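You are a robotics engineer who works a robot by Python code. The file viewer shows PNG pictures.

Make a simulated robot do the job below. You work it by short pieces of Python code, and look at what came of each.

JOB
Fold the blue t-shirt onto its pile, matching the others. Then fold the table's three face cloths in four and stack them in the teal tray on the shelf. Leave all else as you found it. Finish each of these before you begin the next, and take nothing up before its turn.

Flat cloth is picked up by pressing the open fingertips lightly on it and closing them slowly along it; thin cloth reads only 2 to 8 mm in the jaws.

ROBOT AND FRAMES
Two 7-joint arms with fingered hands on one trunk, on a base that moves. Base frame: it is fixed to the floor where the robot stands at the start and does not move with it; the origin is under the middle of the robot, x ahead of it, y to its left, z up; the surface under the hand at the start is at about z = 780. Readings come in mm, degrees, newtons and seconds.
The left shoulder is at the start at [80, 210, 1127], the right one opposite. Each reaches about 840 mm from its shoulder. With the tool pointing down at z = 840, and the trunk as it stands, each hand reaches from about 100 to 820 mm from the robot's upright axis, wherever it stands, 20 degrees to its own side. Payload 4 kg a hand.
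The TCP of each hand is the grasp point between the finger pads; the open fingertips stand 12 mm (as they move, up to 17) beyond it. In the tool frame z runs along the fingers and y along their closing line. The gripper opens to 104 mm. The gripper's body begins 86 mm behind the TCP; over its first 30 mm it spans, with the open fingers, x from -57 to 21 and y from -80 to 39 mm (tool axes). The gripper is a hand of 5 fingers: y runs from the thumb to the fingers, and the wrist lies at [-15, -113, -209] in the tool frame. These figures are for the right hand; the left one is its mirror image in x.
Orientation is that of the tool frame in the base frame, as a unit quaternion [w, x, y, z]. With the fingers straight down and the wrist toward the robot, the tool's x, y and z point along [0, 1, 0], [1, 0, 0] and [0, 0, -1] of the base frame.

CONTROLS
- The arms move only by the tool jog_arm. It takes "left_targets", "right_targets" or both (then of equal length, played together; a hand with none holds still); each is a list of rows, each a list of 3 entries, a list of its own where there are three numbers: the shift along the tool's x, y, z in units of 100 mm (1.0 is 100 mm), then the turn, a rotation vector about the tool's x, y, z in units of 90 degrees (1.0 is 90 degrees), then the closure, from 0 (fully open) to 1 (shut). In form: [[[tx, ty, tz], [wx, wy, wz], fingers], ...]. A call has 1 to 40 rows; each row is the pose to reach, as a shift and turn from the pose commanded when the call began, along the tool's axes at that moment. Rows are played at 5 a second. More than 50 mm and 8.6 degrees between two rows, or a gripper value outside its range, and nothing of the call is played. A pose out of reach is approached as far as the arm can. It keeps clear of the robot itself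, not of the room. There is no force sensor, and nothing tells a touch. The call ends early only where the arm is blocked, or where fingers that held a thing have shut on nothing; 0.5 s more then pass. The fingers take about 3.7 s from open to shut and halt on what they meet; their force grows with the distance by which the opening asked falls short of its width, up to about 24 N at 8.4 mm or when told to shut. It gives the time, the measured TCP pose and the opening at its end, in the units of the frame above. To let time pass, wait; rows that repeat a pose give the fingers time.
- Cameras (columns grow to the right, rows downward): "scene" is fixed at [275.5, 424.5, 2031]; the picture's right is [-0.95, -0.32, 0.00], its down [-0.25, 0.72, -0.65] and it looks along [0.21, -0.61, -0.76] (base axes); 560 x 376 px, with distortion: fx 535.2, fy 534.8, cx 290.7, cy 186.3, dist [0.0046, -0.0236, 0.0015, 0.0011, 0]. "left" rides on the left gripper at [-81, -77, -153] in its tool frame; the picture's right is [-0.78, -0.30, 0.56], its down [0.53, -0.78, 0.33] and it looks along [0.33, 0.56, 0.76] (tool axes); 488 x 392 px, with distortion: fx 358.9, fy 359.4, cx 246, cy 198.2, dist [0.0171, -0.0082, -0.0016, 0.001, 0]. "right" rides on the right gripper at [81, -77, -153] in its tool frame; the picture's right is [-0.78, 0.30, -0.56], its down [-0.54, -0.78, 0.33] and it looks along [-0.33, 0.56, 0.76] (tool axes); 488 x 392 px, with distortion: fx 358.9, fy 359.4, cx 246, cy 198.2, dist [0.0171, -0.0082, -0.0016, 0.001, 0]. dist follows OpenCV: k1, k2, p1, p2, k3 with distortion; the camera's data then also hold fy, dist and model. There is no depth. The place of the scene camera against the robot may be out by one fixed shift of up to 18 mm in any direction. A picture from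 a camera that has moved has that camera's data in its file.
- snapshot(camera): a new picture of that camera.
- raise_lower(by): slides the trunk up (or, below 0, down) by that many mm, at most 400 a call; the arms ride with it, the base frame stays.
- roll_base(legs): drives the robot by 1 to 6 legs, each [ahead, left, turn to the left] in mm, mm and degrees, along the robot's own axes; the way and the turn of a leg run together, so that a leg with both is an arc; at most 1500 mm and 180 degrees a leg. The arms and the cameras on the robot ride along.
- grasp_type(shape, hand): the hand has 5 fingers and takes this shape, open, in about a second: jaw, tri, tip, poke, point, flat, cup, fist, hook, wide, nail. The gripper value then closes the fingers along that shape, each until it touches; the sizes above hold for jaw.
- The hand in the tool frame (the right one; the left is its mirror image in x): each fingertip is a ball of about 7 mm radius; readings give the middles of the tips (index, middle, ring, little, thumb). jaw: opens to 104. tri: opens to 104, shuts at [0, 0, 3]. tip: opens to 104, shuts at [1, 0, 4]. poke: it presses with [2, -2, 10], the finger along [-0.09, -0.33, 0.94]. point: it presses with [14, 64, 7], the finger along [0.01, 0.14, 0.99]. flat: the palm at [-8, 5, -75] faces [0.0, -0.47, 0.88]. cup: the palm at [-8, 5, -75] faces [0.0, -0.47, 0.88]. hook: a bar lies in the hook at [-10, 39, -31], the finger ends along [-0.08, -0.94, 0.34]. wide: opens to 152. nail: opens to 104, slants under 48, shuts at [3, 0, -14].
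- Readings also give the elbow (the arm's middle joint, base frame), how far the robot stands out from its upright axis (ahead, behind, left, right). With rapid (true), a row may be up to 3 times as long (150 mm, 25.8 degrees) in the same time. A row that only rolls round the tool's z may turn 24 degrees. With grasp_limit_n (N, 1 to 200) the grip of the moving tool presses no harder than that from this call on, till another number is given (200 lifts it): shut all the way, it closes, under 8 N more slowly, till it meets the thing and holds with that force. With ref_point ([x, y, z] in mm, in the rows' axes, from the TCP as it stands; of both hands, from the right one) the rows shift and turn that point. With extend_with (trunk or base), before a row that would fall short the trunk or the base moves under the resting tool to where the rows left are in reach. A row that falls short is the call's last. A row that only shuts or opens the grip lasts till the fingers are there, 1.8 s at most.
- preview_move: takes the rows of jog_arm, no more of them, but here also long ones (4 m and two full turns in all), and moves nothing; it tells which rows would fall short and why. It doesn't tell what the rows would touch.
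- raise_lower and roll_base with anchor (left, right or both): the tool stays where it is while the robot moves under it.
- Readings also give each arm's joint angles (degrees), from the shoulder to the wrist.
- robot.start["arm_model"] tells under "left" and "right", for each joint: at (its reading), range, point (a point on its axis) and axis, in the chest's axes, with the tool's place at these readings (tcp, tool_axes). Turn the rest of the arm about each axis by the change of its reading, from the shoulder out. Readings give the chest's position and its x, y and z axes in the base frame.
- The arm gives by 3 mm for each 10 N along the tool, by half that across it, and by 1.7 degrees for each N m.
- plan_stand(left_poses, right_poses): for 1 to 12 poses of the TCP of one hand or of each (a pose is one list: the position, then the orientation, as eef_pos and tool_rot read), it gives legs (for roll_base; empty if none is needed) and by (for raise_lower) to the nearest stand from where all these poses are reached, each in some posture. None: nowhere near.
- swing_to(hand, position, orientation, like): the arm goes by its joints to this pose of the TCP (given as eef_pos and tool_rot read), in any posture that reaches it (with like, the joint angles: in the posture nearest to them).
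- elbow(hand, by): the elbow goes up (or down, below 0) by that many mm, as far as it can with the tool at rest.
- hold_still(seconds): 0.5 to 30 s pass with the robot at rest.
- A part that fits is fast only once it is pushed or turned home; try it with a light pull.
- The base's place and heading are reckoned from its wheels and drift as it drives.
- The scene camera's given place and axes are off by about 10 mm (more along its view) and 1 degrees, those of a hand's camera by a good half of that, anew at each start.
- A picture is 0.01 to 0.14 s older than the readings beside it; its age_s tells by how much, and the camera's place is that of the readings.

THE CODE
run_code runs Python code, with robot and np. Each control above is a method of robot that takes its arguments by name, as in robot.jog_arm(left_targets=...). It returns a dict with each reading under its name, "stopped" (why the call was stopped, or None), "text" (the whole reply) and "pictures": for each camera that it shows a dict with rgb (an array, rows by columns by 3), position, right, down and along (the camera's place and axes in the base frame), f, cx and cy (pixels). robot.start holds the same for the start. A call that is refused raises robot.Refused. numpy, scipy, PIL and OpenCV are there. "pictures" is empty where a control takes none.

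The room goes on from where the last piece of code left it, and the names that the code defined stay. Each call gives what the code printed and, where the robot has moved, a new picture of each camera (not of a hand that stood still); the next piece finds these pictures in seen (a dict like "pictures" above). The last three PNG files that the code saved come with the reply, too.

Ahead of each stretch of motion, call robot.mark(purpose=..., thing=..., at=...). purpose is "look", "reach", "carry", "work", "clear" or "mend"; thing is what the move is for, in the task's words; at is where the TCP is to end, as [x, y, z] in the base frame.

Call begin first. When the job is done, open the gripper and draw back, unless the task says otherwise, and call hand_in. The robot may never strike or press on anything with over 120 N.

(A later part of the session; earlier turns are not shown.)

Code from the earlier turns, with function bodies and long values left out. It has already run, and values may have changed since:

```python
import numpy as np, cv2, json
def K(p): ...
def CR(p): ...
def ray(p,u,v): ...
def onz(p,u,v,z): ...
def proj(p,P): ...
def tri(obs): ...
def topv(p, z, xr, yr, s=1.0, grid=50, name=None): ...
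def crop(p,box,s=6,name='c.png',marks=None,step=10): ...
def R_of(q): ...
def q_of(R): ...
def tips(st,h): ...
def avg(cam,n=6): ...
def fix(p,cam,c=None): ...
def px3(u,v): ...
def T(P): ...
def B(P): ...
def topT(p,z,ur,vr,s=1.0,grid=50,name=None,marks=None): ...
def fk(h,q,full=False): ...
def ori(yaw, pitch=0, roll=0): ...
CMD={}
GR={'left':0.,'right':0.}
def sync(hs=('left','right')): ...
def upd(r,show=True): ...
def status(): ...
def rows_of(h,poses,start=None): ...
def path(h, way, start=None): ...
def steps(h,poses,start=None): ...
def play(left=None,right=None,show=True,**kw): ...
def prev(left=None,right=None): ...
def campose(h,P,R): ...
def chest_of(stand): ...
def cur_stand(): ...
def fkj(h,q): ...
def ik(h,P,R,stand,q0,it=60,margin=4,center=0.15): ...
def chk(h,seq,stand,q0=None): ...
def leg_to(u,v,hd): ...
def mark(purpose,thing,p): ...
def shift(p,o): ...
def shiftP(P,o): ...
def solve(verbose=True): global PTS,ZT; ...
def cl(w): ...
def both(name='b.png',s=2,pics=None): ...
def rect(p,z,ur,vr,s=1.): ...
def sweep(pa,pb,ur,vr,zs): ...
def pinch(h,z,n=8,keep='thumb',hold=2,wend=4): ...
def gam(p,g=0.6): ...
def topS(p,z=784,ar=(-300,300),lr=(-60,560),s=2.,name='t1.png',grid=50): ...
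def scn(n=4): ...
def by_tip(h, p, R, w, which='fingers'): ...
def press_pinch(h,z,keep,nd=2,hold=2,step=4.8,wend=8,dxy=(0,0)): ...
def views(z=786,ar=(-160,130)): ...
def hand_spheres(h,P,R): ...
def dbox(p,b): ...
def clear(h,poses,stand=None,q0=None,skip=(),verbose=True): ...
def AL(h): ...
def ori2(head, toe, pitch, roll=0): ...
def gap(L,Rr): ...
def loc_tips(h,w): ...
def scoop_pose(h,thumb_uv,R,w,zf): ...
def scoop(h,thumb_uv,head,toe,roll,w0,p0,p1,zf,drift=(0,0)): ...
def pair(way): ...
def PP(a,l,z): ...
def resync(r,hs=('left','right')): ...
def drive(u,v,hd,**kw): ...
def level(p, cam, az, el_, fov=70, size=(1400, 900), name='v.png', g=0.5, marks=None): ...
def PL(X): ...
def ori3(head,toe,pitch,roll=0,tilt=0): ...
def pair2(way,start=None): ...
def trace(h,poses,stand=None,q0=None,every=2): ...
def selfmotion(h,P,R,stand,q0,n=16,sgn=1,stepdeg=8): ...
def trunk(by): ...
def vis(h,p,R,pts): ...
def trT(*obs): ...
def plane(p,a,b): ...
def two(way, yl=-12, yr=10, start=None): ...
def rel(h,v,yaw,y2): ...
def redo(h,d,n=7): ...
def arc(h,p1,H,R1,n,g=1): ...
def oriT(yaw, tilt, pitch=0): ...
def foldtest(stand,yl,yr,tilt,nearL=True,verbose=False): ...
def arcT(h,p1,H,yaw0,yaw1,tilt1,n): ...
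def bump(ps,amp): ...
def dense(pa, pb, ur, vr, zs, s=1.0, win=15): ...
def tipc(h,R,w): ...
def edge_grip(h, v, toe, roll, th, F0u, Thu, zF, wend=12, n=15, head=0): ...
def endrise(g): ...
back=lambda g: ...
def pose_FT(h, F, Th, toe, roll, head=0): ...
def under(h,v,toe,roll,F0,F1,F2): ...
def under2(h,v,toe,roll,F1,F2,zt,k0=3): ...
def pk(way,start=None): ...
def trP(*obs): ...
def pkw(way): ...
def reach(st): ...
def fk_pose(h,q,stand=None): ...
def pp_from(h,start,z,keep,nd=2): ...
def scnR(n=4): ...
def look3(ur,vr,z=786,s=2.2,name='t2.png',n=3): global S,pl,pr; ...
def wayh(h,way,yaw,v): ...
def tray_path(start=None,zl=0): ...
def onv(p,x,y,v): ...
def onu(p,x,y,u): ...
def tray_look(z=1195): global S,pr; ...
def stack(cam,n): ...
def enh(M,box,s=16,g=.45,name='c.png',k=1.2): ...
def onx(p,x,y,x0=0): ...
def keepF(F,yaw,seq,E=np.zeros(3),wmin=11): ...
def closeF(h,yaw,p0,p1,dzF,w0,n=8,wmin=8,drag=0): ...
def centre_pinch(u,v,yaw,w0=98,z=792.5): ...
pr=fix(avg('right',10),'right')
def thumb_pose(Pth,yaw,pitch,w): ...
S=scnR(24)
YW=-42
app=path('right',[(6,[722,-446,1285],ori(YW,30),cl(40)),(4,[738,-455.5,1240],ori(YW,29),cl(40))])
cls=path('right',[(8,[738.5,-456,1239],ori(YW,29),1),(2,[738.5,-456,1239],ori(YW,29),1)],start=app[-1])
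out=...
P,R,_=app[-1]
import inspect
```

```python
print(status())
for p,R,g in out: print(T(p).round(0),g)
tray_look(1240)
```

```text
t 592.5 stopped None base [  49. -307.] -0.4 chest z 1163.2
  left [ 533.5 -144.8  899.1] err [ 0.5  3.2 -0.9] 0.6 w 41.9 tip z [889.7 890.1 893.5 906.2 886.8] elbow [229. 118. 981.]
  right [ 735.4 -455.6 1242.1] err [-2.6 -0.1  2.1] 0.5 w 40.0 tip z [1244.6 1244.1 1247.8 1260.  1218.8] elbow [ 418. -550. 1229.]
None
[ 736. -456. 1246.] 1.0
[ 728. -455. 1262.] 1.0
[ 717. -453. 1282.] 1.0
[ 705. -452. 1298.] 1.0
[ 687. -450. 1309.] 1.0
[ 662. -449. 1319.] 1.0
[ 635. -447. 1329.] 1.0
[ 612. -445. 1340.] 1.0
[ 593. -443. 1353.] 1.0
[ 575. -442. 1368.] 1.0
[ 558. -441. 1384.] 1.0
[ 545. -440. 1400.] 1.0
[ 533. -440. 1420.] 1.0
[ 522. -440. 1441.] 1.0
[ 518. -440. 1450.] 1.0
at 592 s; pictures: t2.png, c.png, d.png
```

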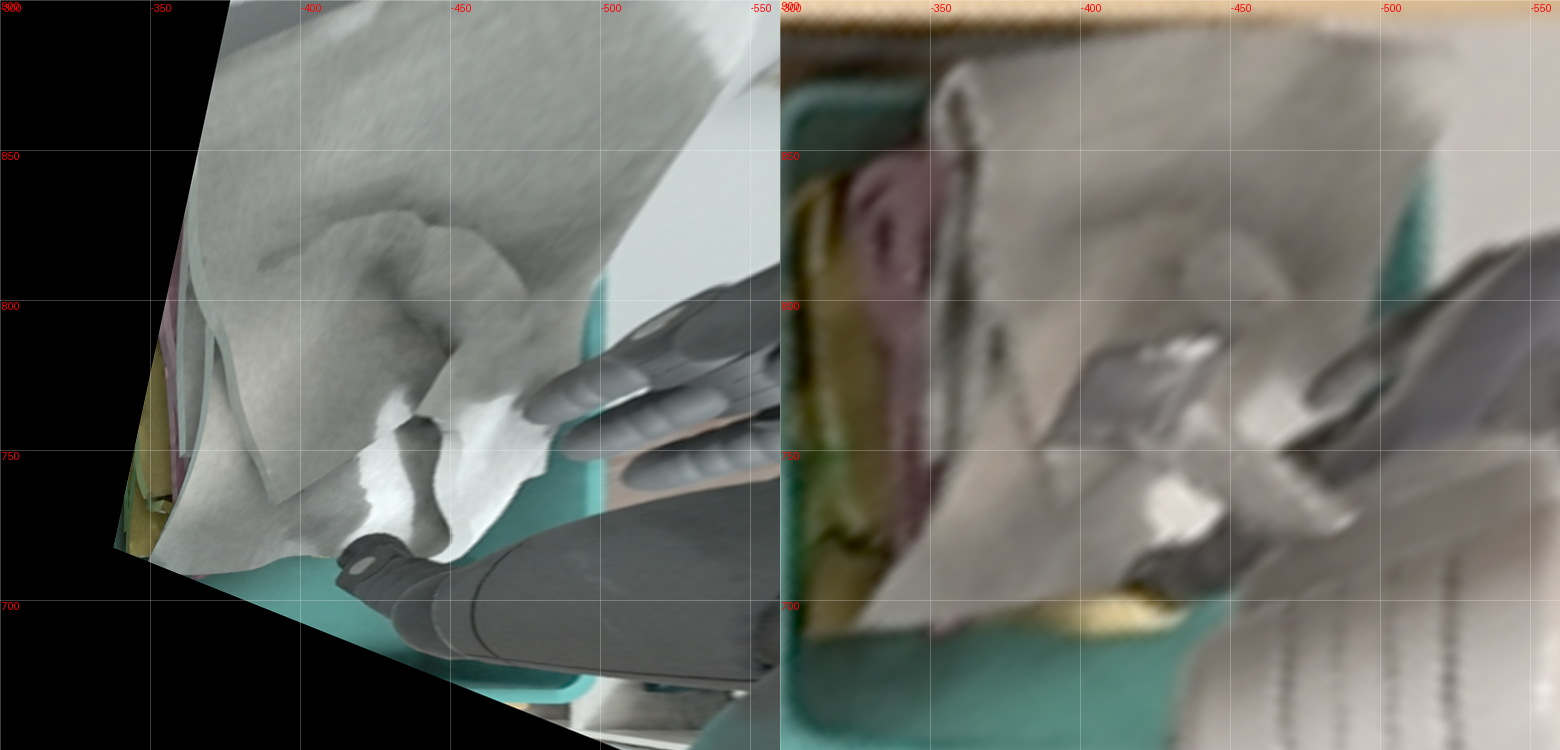

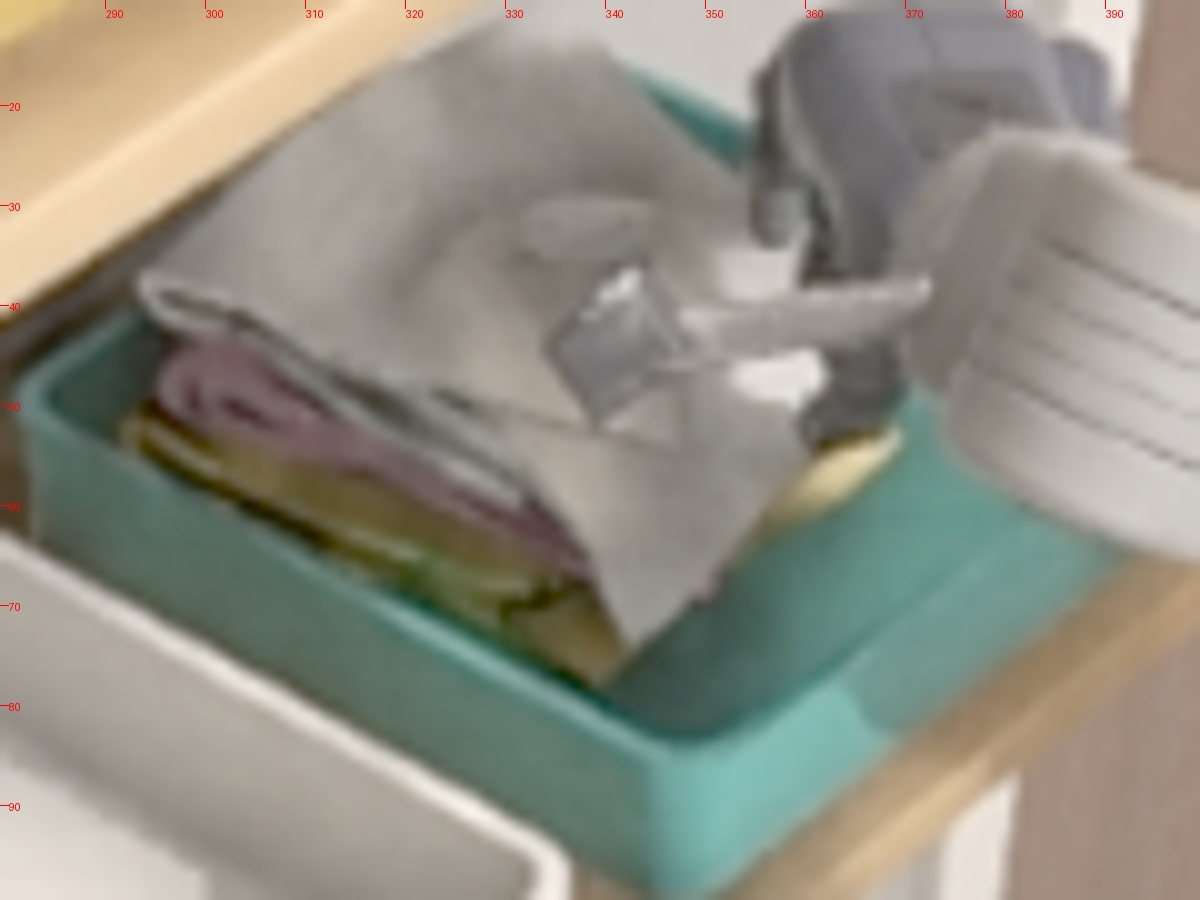

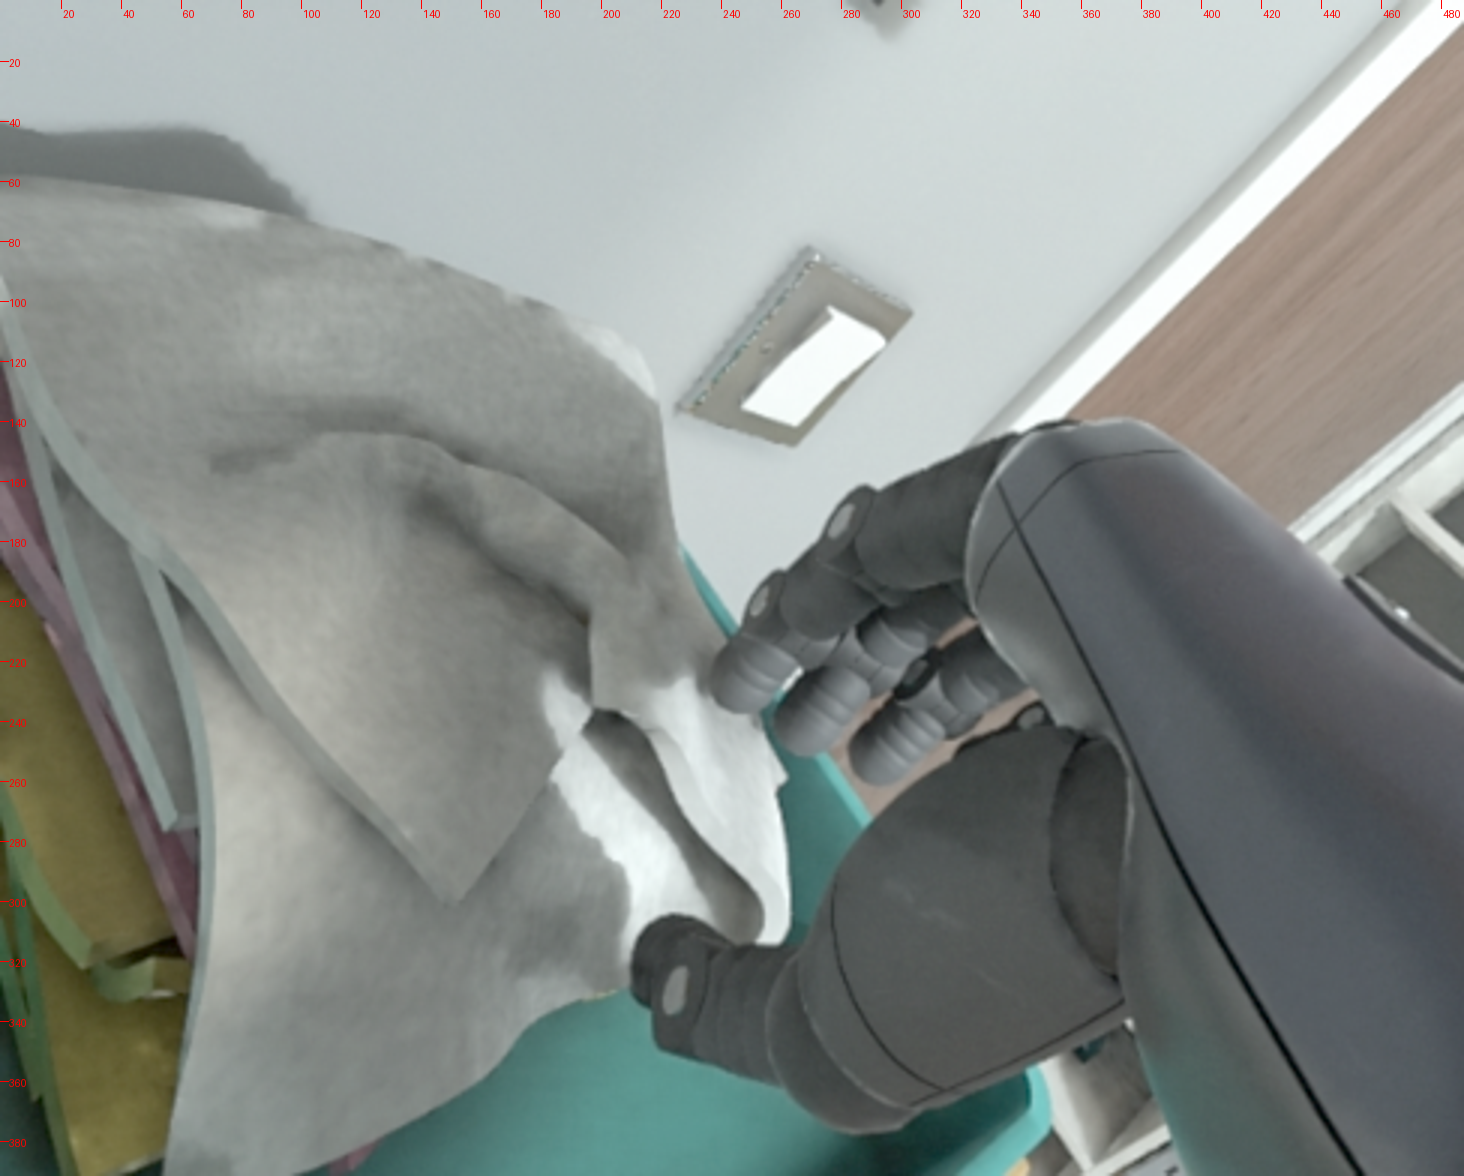

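```python
mark('mend','white face cloth',[717,-453,1282])
r=play(right=cls+out[:3])
tray_look(1240)
```

```text
t 596.3 stopped None base [  49. -307.] -0.4 chest z 1163.1
  left [ 533.5 -144.8  899.1] err [ 0.5  3.2 -0.9] 0.6 w 41.9 tip z [889.7 890.1 893.5 906.2 886.8] elbow [230. 118. 981.]
  right [ 713.9 -453.3 1284. ] err [-3.2  0.   2.1] 0.6 w 5.0 tip z [1279.6 1278.9 1281.2 1291.1 1274.2] elbow [ 413. -550. 1247.]
at 596 s; pictures: scene, right, t2.png, c.png, d.png
```

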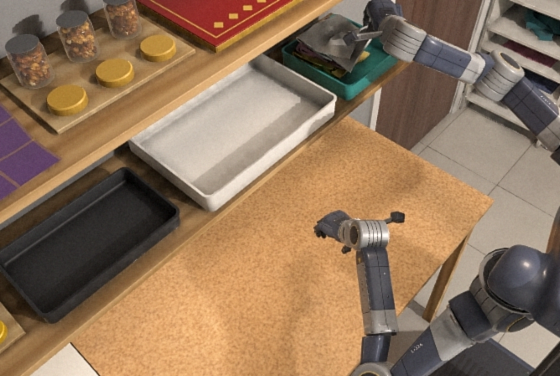

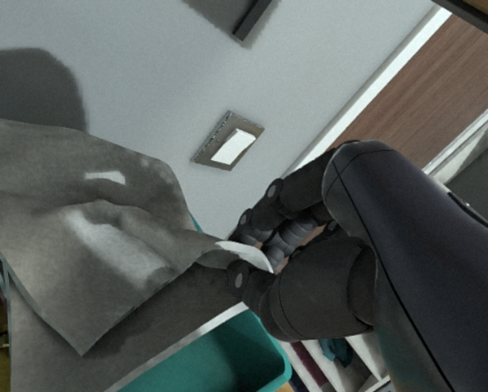

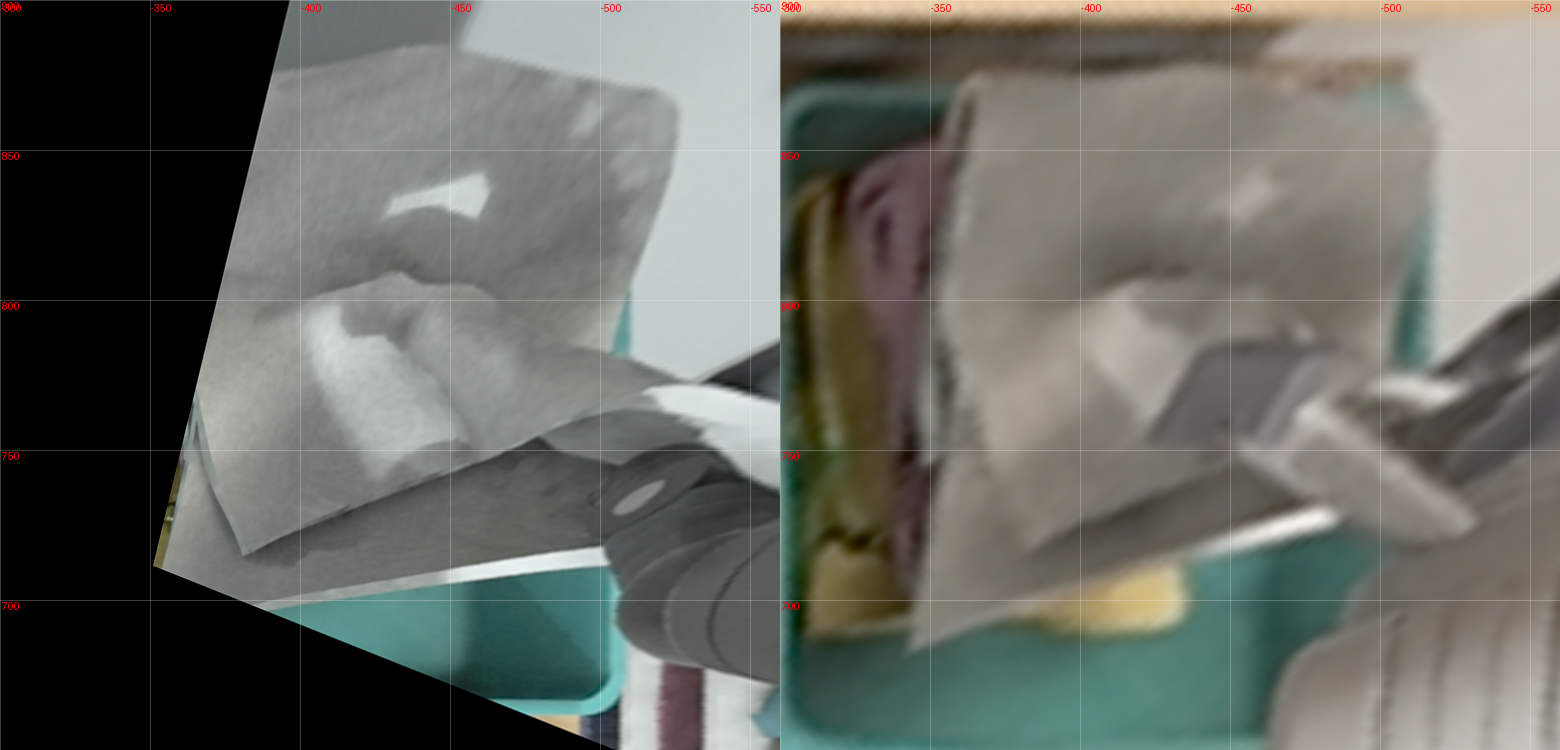

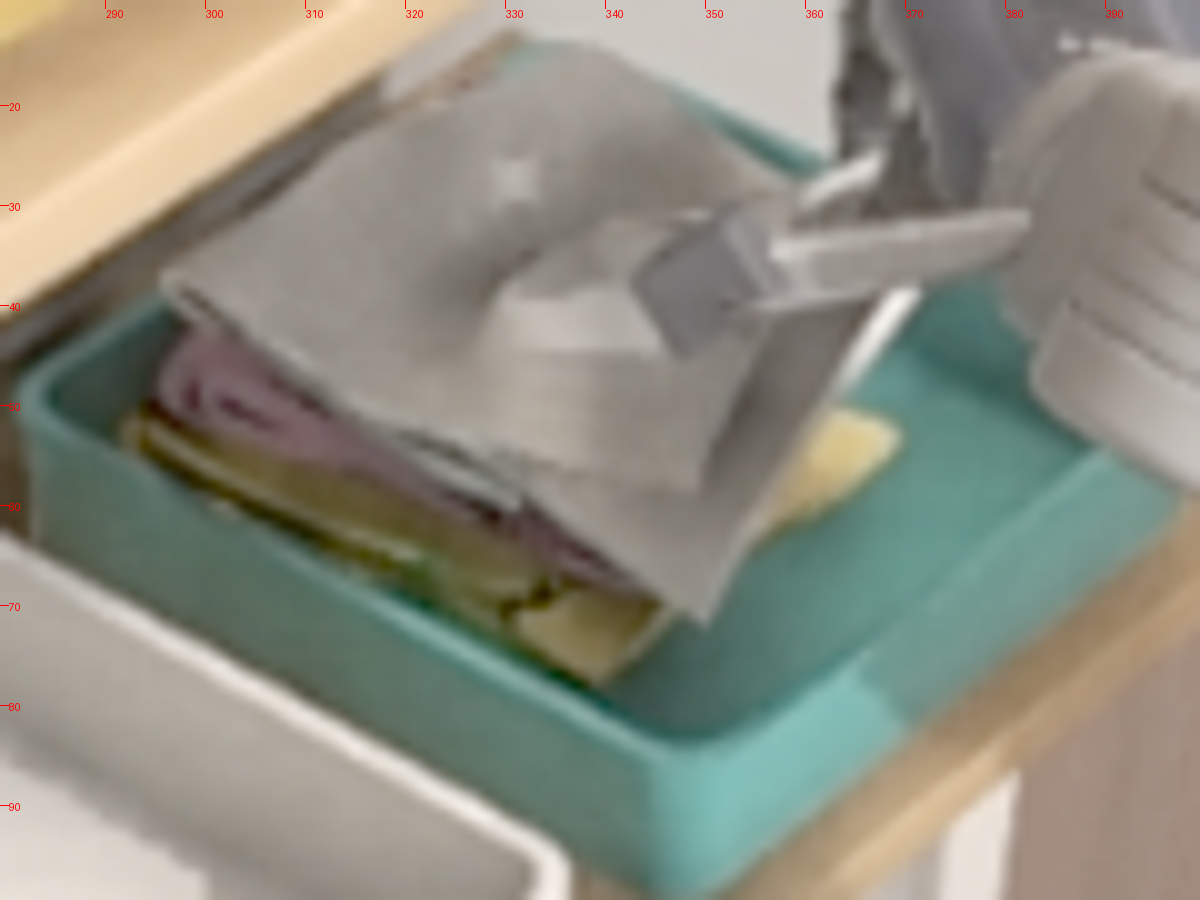

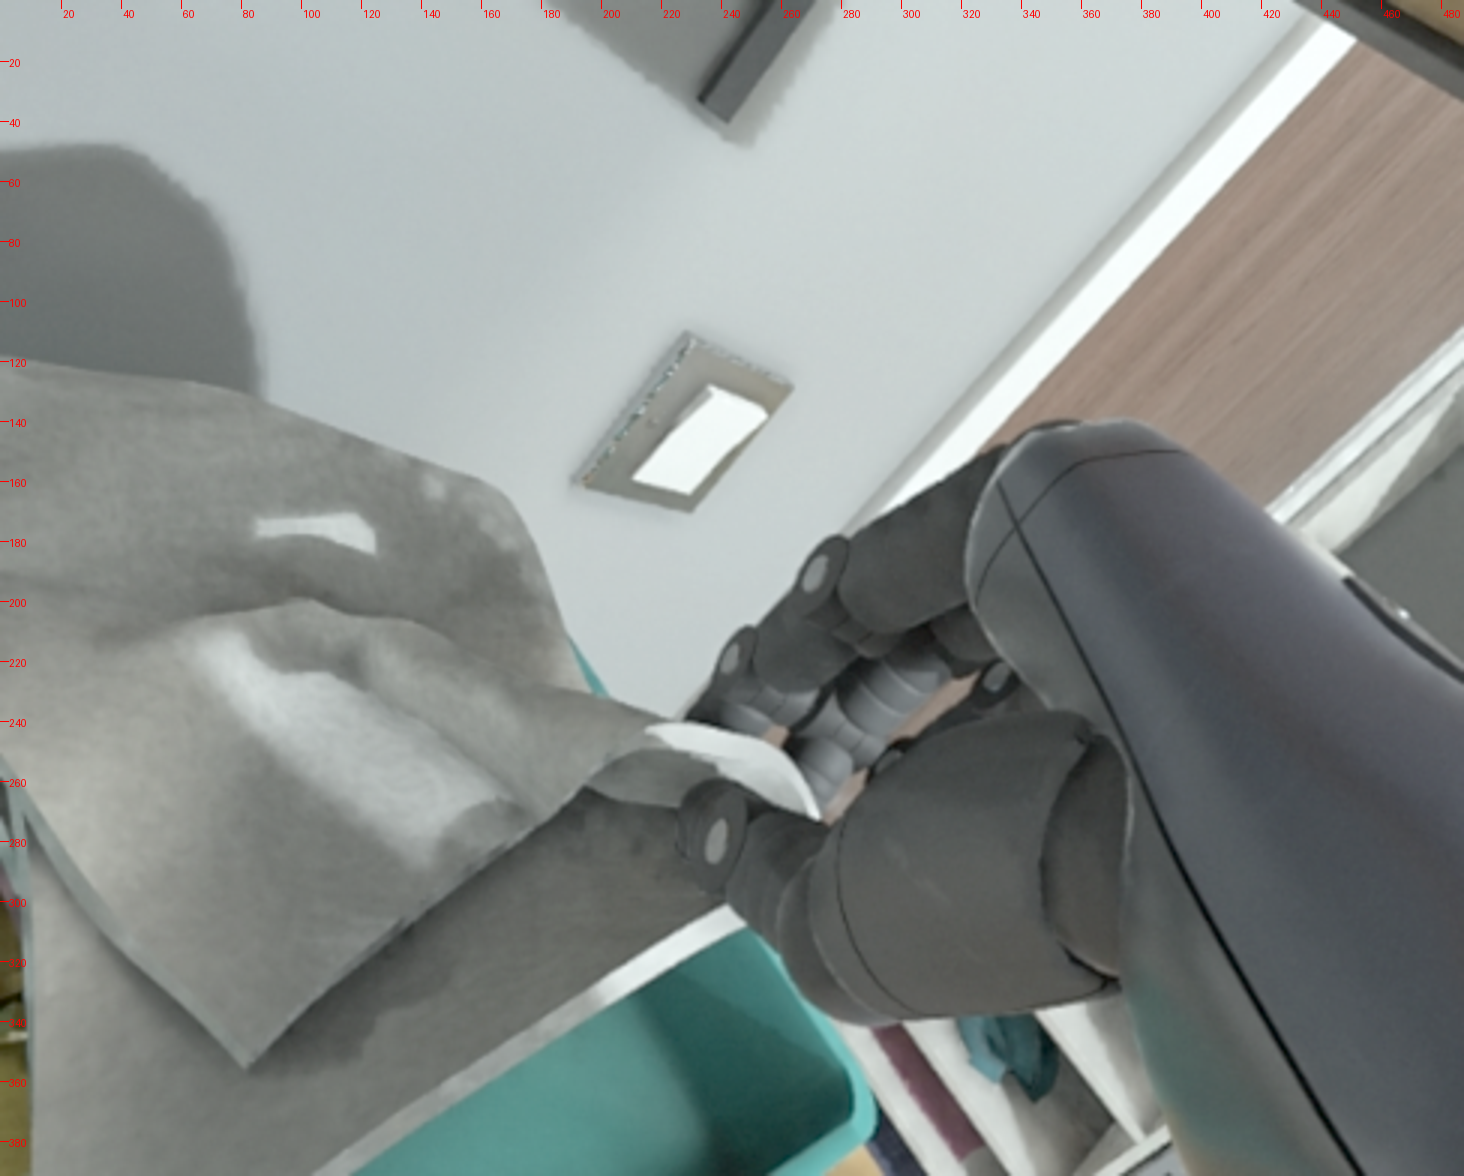

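```python
mark('mend','white face cloth',[612,-445,1340])
r=play(right=out[3:8])
tray_look(1228)
```

```text
t 600.4 stopped None base [  49. -307.] -0.4 chest z 1163.2
  left [ 533.5 -144.4  899.1] err [ 0.5  3.6 -0.9] 0.6 w 41.9 tip z [889.7 890.1 893.4 906.1 886.9] elbow [230. 118. 981.]
  right [ 608.  -446.  1341.7] err [-4.  -1.   1.7] 0.3 w 4.5 tip z [1339.  1337.8 1338.6 1348.3 1331.6] elbow [ 355. -327. 1136.]
at 601 s; pictures: scene, right, t2.png, c.png, d.png
```

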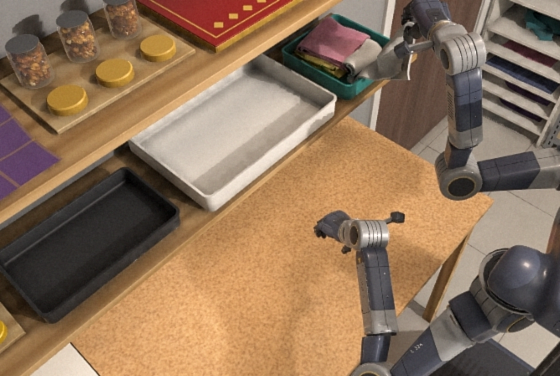

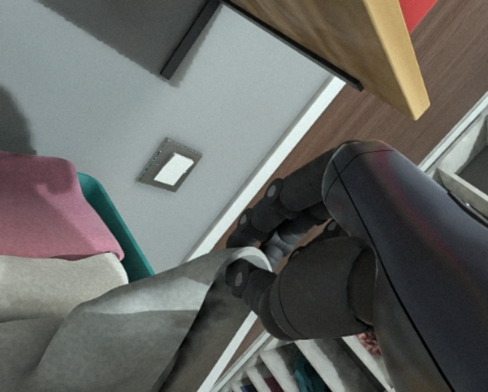

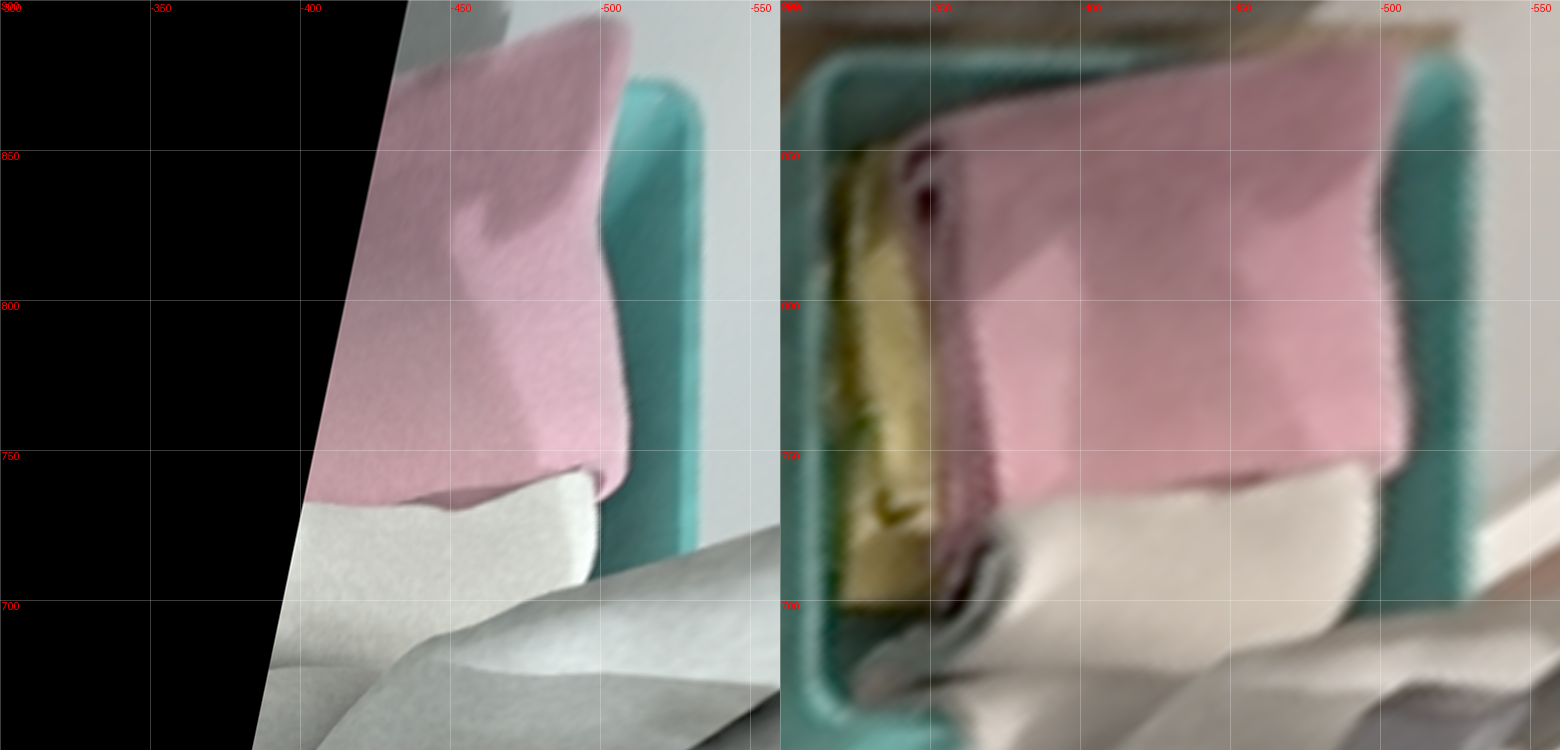

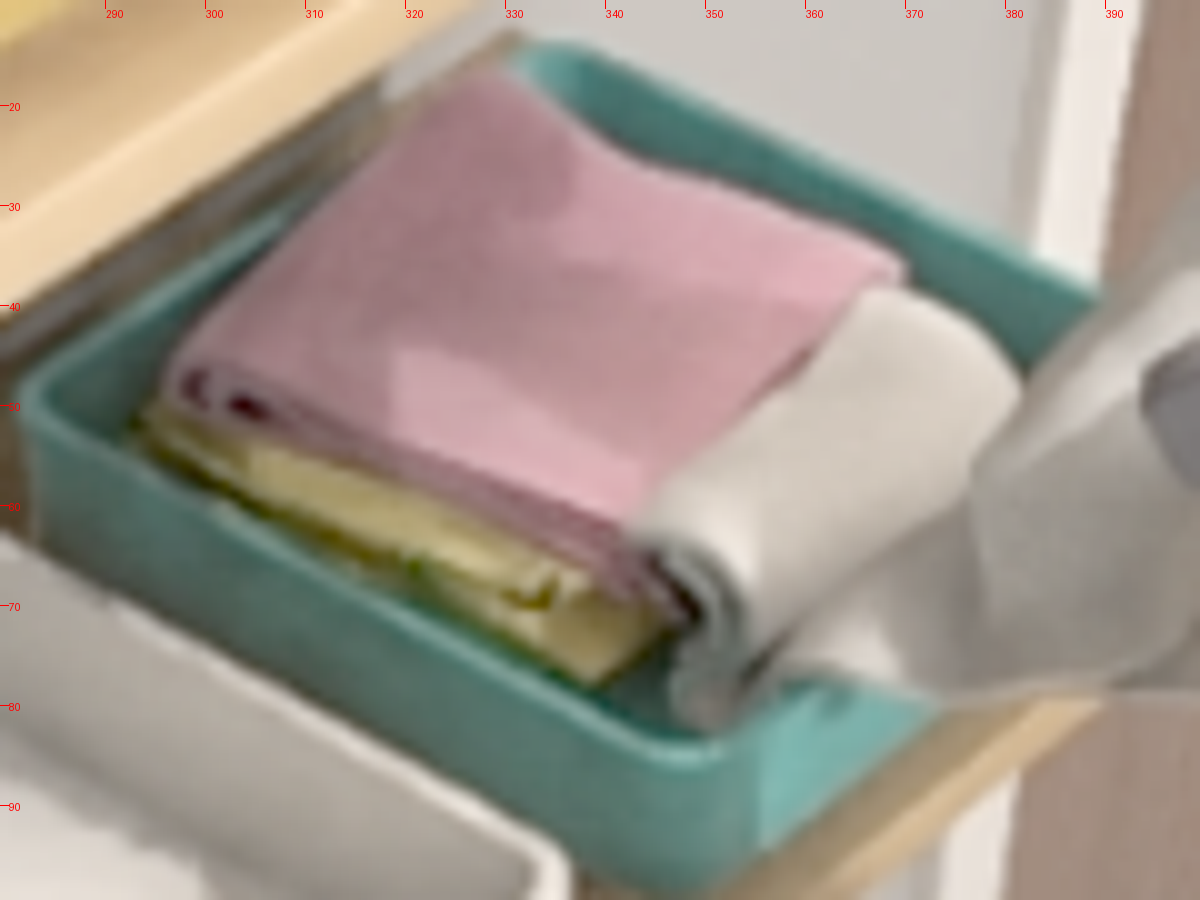

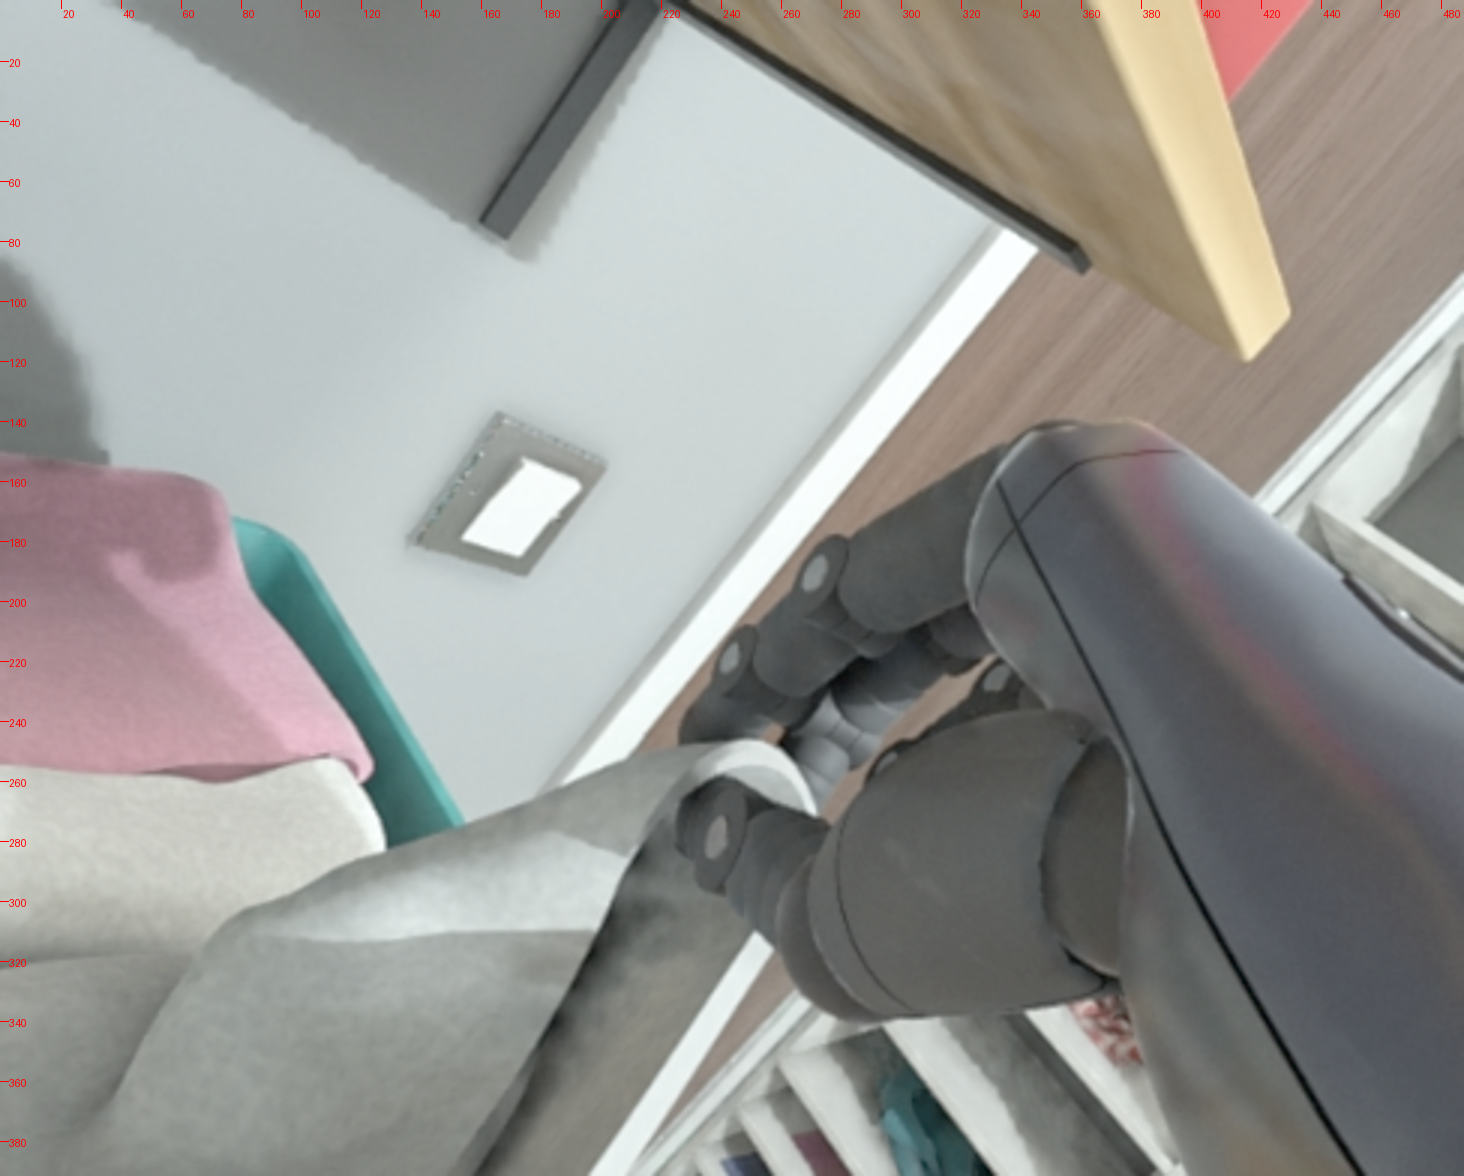

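```python
mark('mend','white face cloth',[518,-440,1450])
clear('right',out[8:]); rr=prev(right=out[8:])
if 'every row' in rr['text']:
    r=play(right=out[8:])
S=scnR(6); pl=fix(avg('left',3),'left'); pr=fix(avg('right',3),'right')
crop(gam(S,.7),(270,0,500,160),6,'c.png'); both('b.png',2,{'left':pl,'right':pr})
```

```text
right ik err 0.1 {'upper': (37, 0, 2)} q [-60. 102.  13.  84. -91. -80.  -6.]
every row is in reach
right fingertips at the last pose, as now bent (base frame): [[318.0, -610.0, 1458.0], [301.0, -618.0, 1456.0], [286.0, -624.0, 1454.0], [268.0, -627.0, 1463.0], [306.0, -603.0, 1448.0]]
t 603.2 stopped None base [  49. -307.] -0.4 chest z 1163.2
  left [ 533.6 -144.5  899. ] err [ 0.6  3.5 -1. ] 0.6 w 41.9 tip z [889.6 890.  893.3 906.  886.8] elbow [230. 118. 981.]
  right [ 513.6 -442.1 1450.6] err [-4.4 -2.1  0.6] 0.6 w 4.0 tip z [1449.6 1448.2 1448.1 1456.5 1441.4] elbow [ 338. -308. 1201.]
at 603 s; pictures: scene, right, c.png, b.png
```

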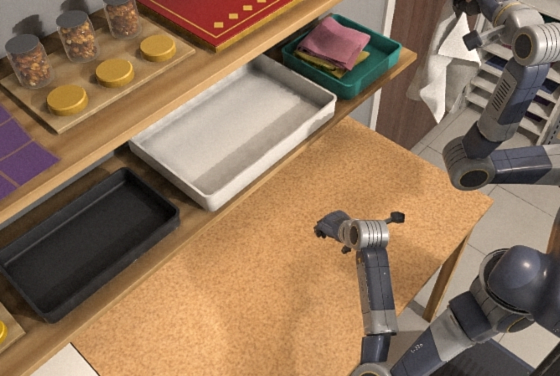

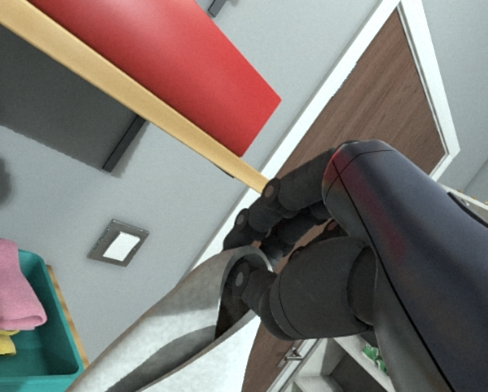

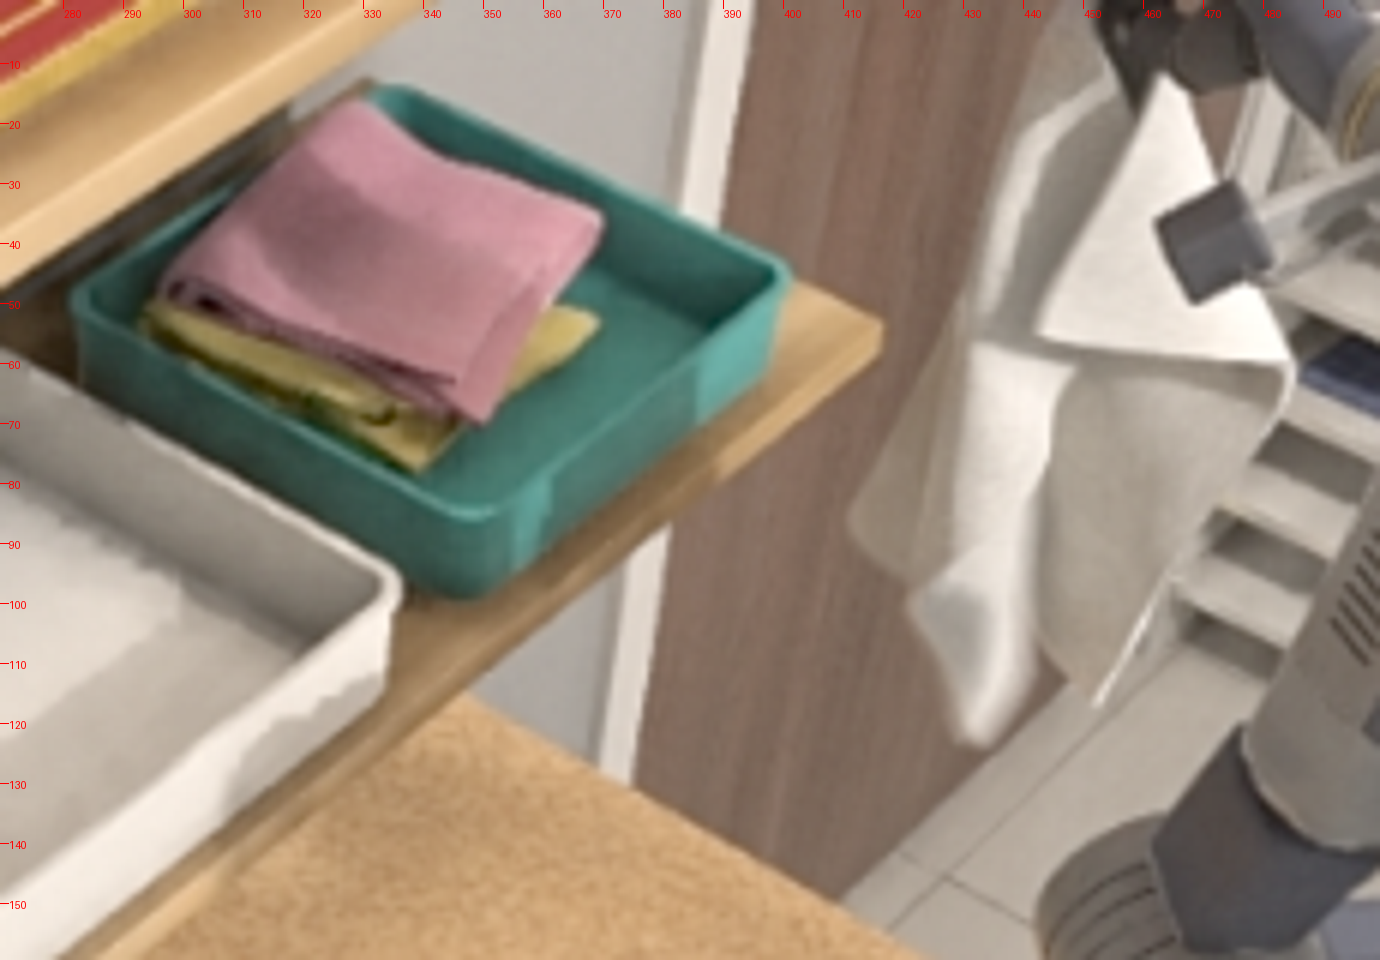

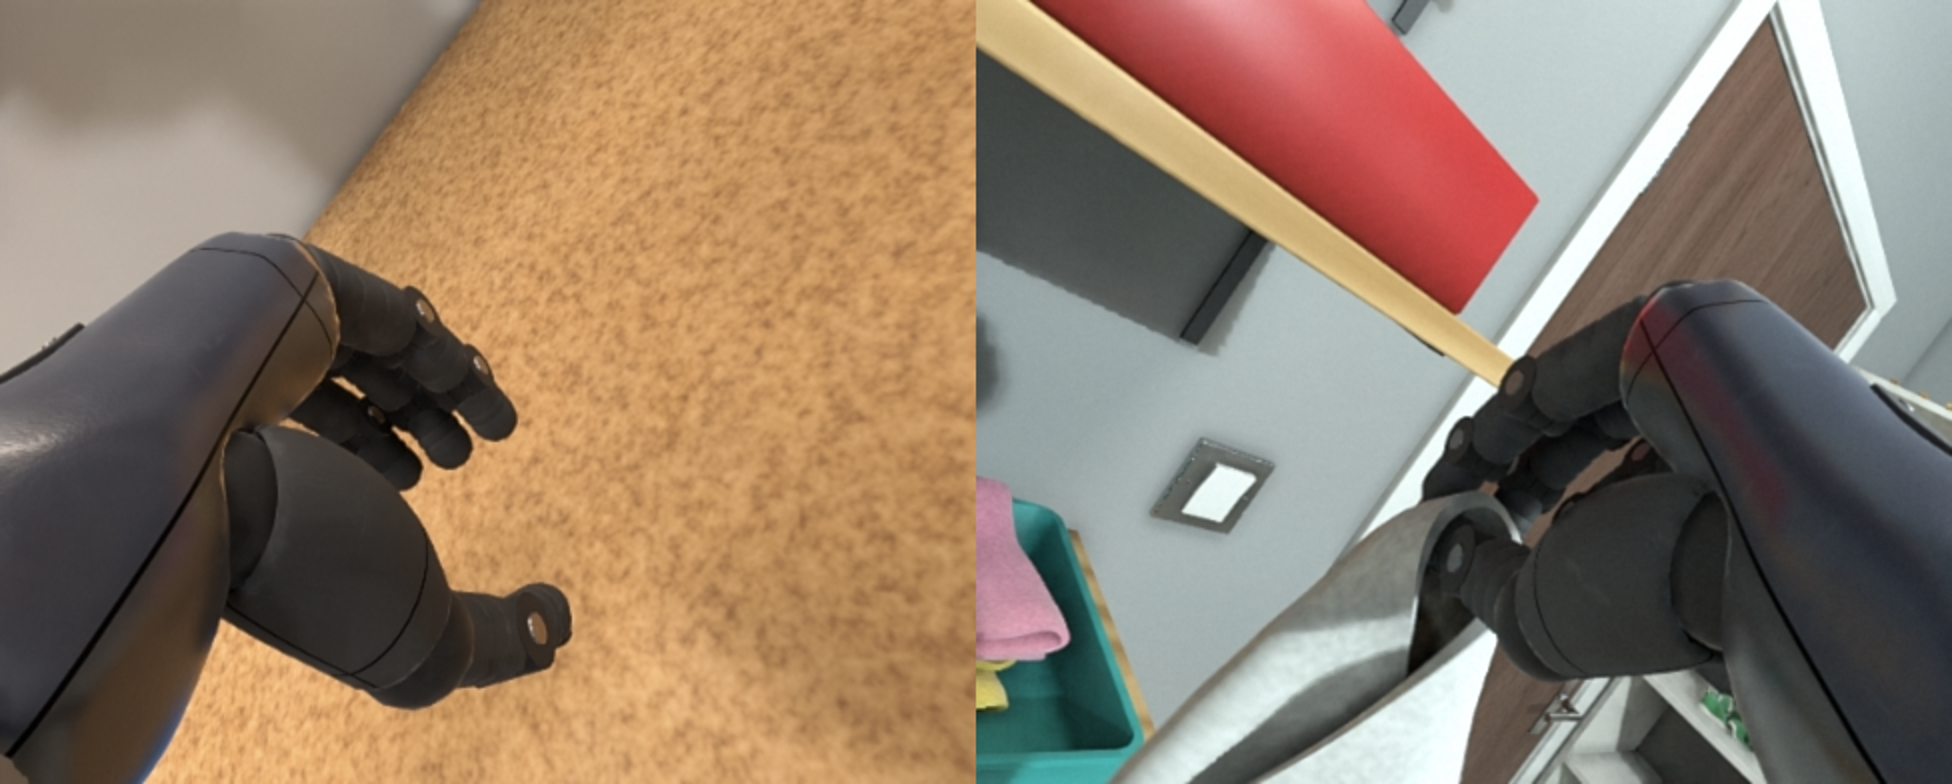

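```python
dn=path('right',[(5,[490,-435,1330],ori(-18,40),1),(7,[440,-410,1135],ori(5,20),1)])
print(steps('right',dn)); clear('right',dn); rr=prev(right=dn); print(gap([CMD['left']+(GR['left'],)],dn))
if 'every row' in rr['text']:
    mark('mend','white face cloth',[440,-410,1135])
    r=play(right=dn)
S=scnR(6); pr=fix(avg('right',3),'right')
crop(gam(S,.8),(350,50,520,230),6,'c.png'); crop(gam(pr,.8),(0,0,488,392),3,'d.png',step=20)
```

```text
(np.float64(38.5), np.float64(4.3))
right ik err 0.1 {} q [-84.  86.  44. 133. -74. -90. -47.]
every row is in reach
right fingertips at the last pose, as now bent (base frame): [[263.0, -542.0, 1135.0], [253.0, -560.0, 1136.0], [244.0, -574.0, 1137.0], [237.0, -588.0, 1149.0], [247.0, -544.0, 1134.0]]
(199, 10, 10, 7)
t 609.7 stopped None base [  49. -307.] -0.4 chest z 1163.7
  left [ 533.6 -144.5  899. ] err [ 0.6  3.5 -1. ] 0.6 w 41.9 tip z [889.6 890.  893.4 906.1 886.7] elbow [230. 118. 982.]
  right [ 437.8 -410.5 1134.6] err [-2.2 -0.5 -0.4] 0.4 w 3.6 tip z [1127.  1127.5 1130.  1140.9 1125.7] elbow [ 173. -229. 1098.]
at 610 s; pictures: scene, right, c.png, d.png
```

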